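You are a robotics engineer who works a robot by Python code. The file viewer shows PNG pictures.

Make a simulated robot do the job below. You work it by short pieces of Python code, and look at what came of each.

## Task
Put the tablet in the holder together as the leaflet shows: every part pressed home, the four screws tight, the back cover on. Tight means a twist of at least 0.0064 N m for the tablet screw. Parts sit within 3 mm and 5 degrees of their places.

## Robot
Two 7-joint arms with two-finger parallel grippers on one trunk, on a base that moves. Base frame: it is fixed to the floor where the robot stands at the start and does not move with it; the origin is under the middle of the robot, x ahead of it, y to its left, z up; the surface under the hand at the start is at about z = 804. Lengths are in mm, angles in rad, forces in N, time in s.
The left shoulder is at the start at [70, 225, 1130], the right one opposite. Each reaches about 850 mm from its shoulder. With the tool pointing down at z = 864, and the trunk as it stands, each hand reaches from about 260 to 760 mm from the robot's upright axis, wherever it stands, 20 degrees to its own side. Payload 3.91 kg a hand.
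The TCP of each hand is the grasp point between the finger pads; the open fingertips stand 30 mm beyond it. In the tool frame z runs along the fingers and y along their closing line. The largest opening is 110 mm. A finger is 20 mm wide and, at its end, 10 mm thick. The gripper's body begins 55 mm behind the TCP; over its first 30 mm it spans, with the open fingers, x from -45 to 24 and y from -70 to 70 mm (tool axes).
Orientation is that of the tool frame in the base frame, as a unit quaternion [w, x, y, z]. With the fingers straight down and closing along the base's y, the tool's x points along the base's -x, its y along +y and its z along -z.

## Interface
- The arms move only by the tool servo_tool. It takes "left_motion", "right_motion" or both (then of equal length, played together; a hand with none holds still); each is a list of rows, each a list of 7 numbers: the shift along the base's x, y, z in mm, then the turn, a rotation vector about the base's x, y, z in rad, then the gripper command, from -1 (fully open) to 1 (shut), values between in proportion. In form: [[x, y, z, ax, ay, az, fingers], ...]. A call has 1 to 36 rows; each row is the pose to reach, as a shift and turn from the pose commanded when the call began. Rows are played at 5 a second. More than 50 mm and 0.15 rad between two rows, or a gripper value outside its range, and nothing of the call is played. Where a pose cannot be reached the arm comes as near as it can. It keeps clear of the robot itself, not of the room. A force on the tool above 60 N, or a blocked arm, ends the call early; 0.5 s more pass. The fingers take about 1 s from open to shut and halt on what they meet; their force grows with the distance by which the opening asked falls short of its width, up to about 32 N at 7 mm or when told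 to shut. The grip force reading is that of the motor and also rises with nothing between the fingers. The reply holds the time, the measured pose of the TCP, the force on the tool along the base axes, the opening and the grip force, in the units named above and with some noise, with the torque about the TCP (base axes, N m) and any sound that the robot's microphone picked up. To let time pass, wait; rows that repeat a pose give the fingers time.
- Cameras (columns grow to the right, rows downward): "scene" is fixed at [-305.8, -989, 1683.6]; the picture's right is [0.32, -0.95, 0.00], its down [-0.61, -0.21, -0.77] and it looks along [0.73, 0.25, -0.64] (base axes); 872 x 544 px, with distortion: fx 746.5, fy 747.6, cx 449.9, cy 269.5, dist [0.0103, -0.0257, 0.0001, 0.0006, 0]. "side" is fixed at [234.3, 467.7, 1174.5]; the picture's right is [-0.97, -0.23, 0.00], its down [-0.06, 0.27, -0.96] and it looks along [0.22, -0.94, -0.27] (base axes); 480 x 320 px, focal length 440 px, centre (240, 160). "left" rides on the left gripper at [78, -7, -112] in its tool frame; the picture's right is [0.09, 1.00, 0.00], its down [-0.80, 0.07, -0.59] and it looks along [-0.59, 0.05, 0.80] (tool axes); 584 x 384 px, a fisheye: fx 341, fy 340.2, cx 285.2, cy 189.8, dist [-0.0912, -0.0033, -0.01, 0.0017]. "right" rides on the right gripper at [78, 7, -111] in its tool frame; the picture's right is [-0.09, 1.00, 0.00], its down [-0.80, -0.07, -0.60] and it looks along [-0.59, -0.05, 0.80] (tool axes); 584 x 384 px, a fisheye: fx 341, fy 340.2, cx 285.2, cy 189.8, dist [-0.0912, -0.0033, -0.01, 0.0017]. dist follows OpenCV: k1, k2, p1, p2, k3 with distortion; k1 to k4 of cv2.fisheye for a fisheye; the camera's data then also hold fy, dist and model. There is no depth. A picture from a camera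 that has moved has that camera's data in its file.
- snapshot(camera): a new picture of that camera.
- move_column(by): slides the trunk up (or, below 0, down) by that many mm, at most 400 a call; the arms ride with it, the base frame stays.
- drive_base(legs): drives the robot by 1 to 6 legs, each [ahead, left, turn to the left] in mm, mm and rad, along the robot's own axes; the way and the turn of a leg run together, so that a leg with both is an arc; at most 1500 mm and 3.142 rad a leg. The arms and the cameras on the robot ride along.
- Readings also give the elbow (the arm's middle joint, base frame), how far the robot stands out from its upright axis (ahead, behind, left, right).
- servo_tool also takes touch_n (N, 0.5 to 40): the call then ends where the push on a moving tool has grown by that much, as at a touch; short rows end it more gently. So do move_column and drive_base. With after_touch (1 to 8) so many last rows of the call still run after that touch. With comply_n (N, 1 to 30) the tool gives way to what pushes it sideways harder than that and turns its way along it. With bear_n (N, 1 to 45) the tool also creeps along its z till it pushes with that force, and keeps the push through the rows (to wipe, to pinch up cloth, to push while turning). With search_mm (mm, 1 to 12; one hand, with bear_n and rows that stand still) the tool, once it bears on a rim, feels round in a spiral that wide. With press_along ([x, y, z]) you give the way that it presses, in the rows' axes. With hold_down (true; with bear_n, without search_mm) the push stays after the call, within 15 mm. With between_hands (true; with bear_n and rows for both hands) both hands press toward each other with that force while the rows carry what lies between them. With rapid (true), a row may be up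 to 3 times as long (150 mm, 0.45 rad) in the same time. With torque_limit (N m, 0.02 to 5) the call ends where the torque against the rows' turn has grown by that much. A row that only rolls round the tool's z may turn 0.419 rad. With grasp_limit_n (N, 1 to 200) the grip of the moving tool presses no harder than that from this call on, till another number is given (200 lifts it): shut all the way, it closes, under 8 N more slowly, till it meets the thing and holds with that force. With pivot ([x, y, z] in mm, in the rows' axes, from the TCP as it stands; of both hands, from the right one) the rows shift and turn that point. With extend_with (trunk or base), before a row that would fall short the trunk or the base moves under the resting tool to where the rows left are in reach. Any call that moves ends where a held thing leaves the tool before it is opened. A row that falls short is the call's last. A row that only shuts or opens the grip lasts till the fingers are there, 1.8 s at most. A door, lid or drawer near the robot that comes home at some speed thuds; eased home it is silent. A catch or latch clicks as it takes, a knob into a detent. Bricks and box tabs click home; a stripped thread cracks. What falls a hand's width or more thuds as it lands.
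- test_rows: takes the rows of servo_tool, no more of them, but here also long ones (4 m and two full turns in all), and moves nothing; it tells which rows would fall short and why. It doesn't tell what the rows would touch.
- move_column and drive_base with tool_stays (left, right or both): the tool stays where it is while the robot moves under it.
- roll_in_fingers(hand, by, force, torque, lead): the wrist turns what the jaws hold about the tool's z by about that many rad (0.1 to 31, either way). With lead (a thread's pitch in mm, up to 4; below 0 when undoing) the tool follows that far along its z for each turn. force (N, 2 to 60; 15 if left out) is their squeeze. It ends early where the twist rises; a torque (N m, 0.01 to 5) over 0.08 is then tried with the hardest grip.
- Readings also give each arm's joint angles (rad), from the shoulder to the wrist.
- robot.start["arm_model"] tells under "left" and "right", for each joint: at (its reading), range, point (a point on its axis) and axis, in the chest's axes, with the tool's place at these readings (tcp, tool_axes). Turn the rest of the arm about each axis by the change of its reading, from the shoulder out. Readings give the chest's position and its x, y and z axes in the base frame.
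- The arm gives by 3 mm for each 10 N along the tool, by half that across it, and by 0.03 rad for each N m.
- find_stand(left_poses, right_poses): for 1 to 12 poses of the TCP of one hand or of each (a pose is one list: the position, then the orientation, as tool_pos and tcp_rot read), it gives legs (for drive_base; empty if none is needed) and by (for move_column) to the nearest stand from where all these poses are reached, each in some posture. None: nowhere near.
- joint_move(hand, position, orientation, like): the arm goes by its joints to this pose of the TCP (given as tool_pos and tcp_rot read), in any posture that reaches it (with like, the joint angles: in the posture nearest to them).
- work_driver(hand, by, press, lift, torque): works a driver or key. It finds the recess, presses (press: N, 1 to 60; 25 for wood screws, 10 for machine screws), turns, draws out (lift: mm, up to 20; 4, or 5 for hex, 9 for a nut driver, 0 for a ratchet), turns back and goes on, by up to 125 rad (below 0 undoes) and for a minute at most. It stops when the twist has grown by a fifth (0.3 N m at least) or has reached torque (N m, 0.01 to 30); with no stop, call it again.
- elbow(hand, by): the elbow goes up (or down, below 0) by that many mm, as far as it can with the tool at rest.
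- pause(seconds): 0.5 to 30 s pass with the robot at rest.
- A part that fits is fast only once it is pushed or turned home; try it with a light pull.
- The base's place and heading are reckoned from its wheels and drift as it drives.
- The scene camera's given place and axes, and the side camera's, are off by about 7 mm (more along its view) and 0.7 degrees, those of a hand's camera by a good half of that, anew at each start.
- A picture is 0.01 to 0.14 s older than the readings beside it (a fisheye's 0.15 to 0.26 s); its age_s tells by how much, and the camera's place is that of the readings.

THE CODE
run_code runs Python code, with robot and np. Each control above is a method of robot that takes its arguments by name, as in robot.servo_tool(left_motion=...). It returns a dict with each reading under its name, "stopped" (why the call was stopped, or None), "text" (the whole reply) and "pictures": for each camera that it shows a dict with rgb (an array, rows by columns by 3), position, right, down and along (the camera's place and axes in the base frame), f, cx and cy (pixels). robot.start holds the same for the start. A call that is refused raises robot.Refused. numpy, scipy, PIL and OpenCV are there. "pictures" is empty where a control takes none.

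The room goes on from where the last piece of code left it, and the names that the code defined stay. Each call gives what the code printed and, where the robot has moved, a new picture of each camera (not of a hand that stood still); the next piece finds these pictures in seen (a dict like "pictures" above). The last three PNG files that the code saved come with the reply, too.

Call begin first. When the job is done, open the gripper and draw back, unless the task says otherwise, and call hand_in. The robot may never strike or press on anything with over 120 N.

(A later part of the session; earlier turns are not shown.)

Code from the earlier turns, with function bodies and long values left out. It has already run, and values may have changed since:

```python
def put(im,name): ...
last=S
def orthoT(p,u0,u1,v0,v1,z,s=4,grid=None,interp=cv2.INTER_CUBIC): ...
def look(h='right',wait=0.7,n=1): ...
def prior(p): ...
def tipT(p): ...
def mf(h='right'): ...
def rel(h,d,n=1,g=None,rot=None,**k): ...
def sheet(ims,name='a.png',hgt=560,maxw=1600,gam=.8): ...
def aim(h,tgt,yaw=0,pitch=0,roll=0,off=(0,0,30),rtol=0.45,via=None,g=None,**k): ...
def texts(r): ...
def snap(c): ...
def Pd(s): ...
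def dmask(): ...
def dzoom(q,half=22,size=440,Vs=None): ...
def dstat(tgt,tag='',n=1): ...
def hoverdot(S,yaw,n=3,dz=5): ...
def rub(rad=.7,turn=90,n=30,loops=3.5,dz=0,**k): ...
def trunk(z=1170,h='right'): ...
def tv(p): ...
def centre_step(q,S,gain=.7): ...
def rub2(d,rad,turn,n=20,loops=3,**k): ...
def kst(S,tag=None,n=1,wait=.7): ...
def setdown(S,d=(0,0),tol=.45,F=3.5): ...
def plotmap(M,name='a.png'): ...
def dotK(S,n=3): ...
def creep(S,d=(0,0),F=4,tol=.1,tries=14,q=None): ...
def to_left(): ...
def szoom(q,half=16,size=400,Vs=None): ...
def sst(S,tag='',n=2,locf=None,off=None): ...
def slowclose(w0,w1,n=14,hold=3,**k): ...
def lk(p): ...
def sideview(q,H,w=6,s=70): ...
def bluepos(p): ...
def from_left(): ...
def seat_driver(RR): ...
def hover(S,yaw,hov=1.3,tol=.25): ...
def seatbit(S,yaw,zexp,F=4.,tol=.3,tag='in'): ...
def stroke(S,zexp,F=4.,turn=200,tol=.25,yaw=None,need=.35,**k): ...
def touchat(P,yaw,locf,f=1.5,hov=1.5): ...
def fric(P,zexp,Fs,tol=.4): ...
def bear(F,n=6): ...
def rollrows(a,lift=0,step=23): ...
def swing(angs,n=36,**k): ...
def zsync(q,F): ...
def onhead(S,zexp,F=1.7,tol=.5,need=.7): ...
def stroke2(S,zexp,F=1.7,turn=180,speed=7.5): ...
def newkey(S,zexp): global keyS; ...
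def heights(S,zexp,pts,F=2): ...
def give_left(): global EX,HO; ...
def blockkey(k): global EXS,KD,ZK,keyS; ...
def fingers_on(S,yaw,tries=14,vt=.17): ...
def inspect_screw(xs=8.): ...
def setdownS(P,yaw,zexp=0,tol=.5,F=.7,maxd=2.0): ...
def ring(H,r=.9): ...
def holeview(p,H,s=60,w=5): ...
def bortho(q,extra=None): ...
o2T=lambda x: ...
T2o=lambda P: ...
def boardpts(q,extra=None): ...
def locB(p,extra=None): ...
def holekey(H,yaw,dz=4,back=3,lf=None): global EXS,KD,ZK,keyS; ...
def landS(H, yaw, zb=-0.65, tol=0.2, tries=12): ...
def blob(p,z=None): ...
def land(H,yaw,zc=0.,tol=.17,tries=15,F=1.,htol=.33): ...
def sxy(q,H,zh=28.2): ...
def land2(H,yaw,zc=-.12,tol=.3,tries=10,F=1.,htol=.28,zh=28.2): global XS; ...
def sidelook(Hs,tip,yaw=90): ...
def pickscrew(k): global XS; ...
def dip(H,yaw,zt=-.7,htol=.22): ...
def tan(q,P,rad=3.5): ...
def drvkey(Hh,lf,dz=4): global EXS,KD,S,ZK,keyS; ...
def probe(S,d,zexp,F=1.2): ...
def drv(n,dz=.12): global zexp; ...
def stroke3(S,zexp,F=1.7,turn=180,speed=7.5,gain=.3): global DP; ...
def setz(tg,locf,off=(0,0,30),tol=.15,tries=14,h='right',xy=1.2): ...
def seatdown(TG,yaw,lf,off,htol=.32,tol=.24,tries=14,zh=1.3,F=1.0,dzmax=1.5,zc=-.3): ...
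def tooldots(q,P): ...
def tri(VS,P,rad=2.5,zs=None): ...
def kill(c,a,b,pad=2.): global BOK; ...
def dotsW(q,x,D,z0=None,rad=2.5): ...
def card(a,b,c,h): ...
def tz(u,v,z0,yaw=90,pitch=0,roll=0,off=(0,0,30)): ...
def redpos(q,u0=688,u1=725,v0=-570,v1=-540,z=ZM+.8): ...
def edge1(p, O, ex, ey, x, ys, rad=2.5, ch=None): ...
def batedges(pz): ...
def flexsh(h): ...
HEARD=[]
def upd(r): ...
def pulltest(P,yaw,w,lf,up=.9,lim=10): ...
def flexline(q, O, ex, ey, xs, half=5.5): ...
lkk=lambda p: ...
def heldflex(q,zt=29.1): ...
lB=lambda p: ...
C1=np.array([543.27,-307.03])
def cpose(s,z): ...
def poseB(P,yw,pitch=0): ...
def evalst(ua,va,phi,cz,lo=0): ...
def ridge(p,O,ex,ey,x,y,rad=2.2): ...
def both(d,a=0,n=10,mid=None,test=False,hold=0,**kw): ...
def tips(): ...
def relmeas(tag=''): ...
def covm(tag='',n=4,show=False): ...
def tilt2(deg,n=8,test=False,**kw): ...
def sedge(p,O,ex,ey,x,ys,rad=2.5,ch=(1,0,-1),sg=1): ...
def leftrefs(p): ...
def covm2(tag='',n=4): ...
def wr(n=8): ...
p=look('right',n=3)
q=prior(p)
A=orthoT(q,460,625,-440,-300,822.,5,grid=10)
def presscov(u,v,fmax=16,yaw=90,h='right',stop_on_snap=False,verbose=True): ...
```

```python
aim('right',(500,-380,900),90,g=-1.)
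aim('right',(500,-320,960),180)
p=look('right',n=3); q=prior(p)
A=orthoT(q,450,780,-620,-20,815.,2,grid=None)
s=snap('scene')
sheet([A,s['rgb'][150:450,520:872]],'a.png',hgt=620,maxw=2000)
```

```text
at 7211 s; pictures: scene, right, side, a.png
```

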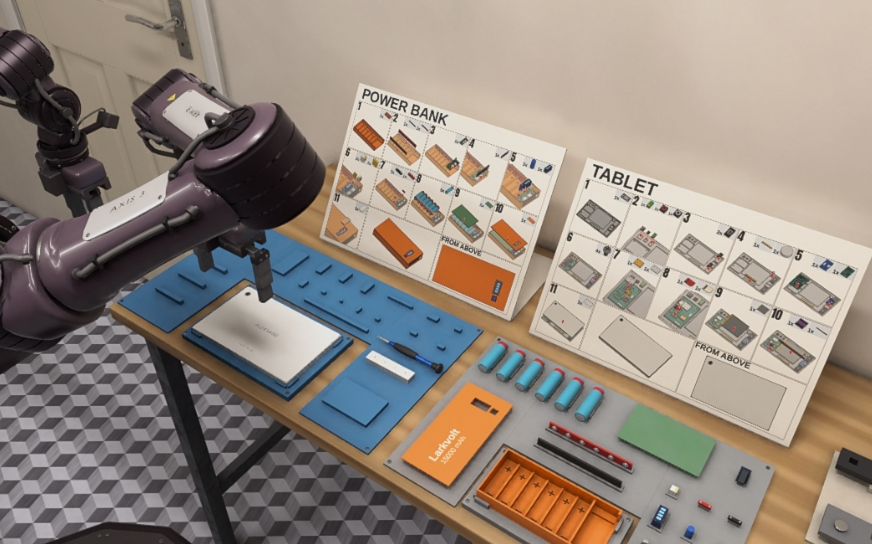

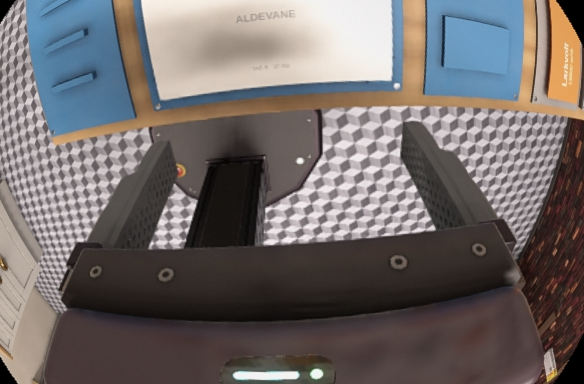

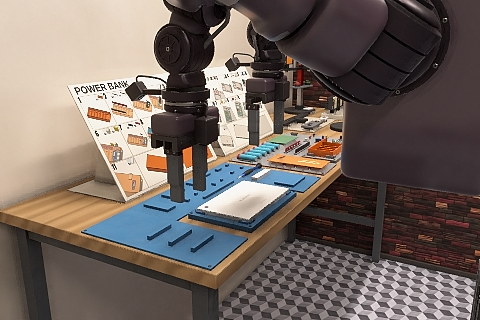

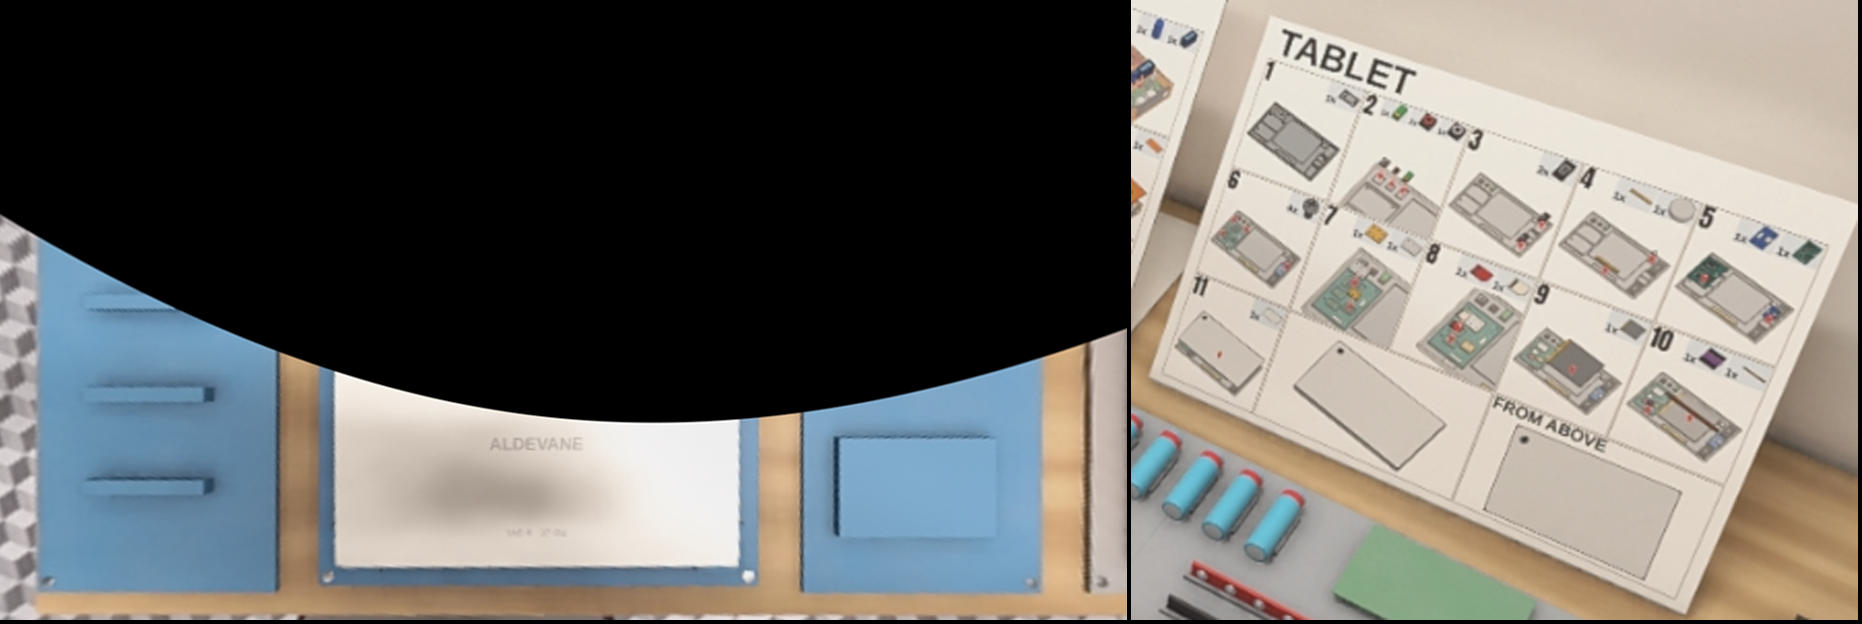

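```python
aim('left',(420,40,1000),-180,g=-1.)
aim('right',(420,-330,1000),180,g=-1.)
upd(robot.pause(seconds=2))
s=snap('scene'); s0=robot.start['pictures']['scene']
sheet([s0['rgb'][170:544,90:620],s['rgb'][170:544,90:620]],'a.png',hgt=680,maxw=2000,gam=1)
print(tips(),mf('left'),mf('right'),last['left_grip_width'],last['right_grip_width'],HEARD[-3:])
```

```text
Traceback (most recent call last):
  File "code335", line 1, in <module>
    aim('left',(420,40,1000),-180,g=-1.)
    ~~~^^^^^^^^^^^^^^^^^^^^^^^^^^^^^^^^^
  File "code42", line 25, in aim
    if 'every row' not in t['text']: raise RuntimeError(t['text'][:400])
                                     ^^^^^^^^^^^^^^^^^^^^^^^^^^^^^^^^^^^
RuntimeError: left hand would fall short: row 4 (row 4: joint 4, 5 at its end (1 is at the shoulder); short by 11.0 mm and 0.0 rad; the last pose is in reach with the trunk moved by -50.0 mm; with extend_with the robot looks for a place from which the rows are in reach)
at 7211 s; pictures: scene, side
```

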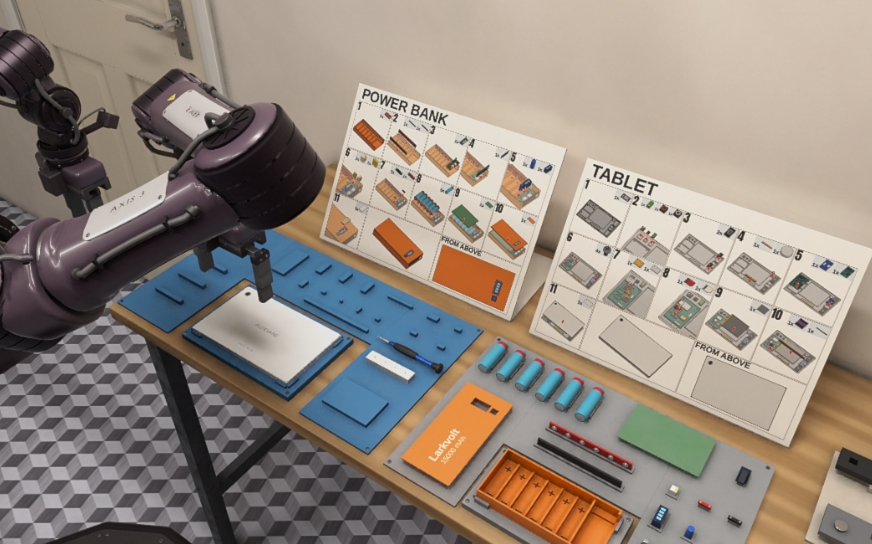

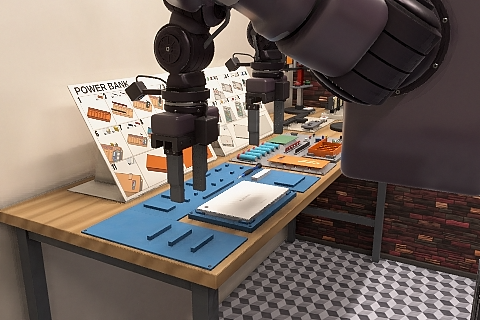

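```python
rel('left',(0,0,5),n=6,g=-1.)
r=upd(robot.move_column(by=110)); print(r['stopped'],texts(r))
upd(robot.pause(seconds=2))
s=snap('scene'); s0=robot.start['pictures']['scene']
sheet([s0['rgb'][170:544,90:620],s['rgb'][170:544,90:620]],'a.png',hgt=680,maxw=2000,gam=1)
print(tips(),mf('left'),mf('right'),last['left_grip_width'],last['right_grip_width'],HEARD[-3:])
```

```text
None []
[array([ 478.58,   -2.62, 1054.83]), array([ 497.17, -317.27, 1070.53])] [-0.07 -0.03 -0.06] [-0.2  -0.01  0.25] 109.8 109.8 ['heard: snap', 'heard: snap']
at 7217 s; pictures: scene, right, left, side, a.png
```

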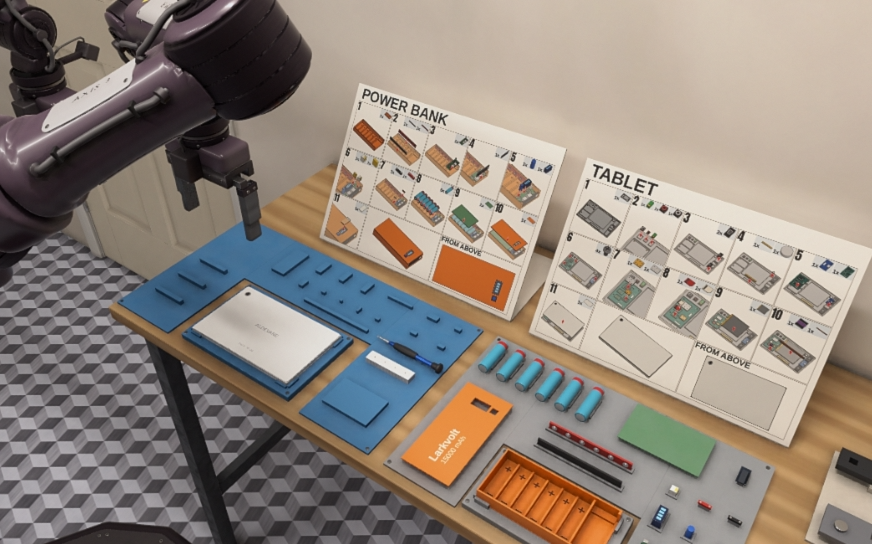

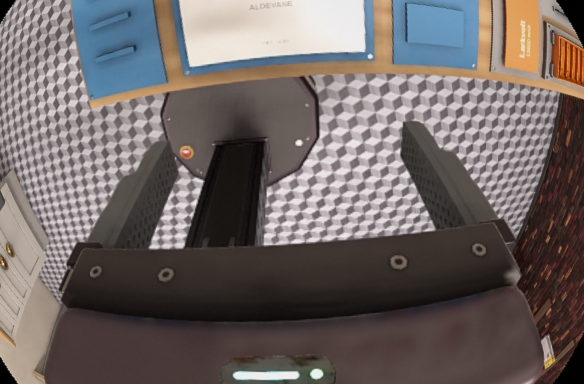

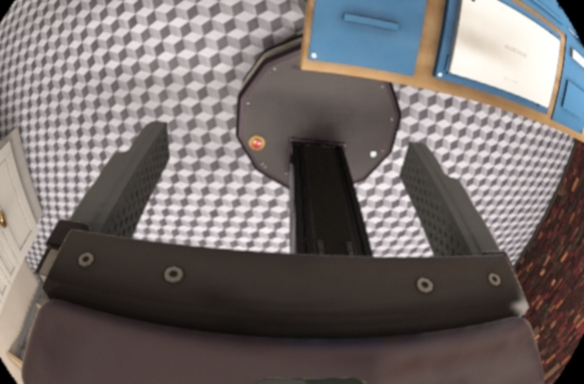

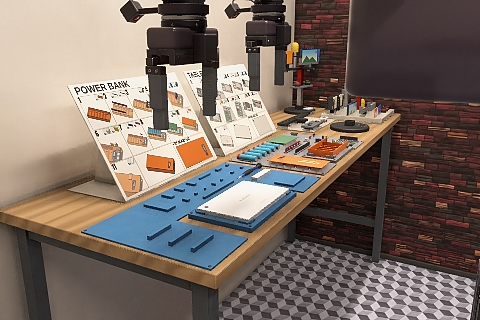

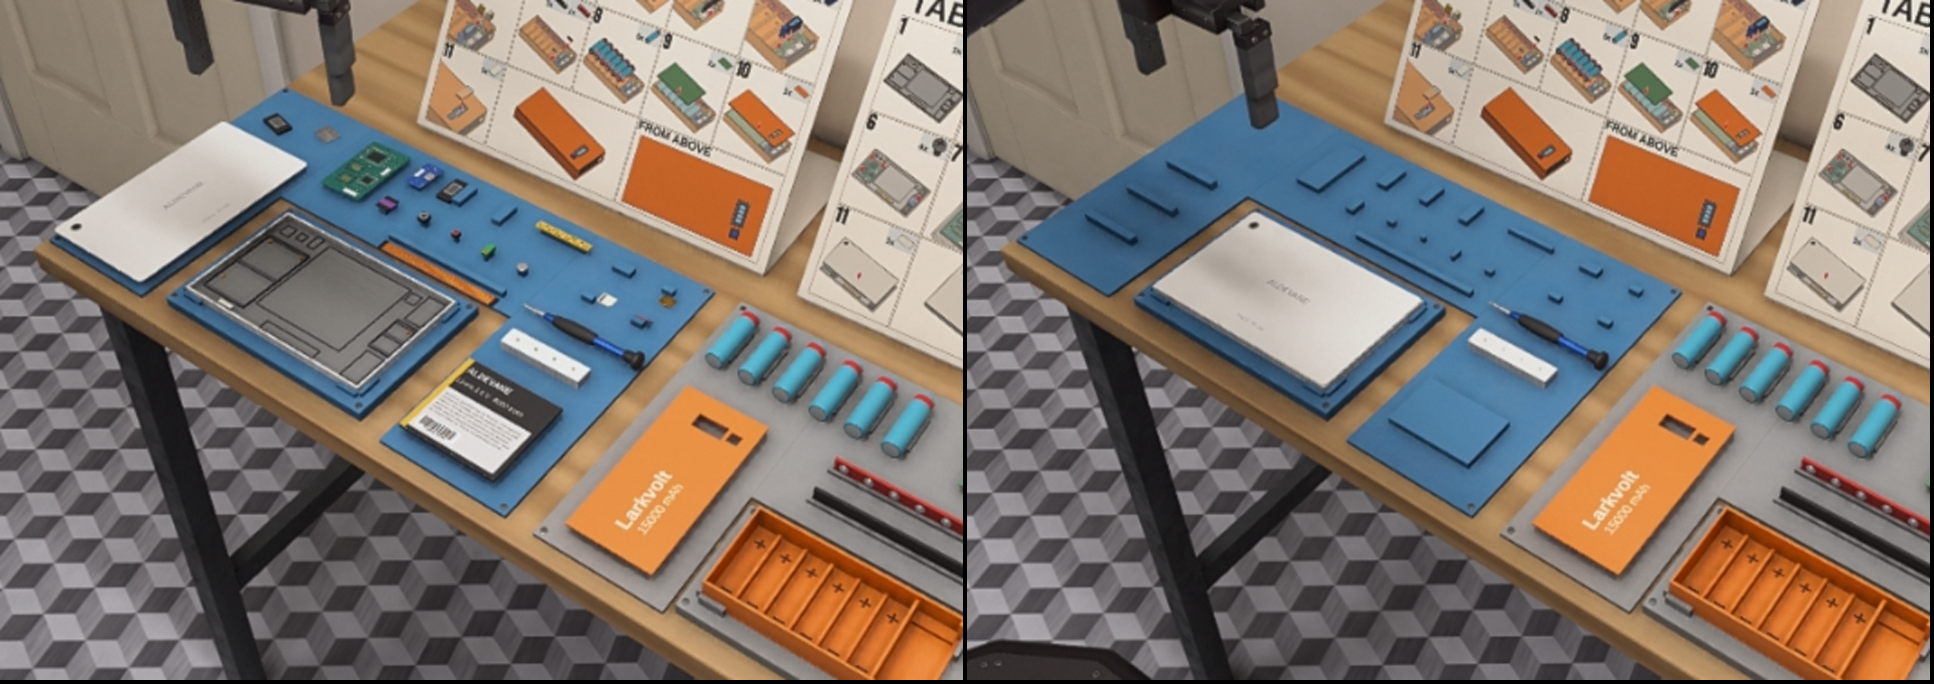

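Request:
hand_in()

```text
Handed in.
```

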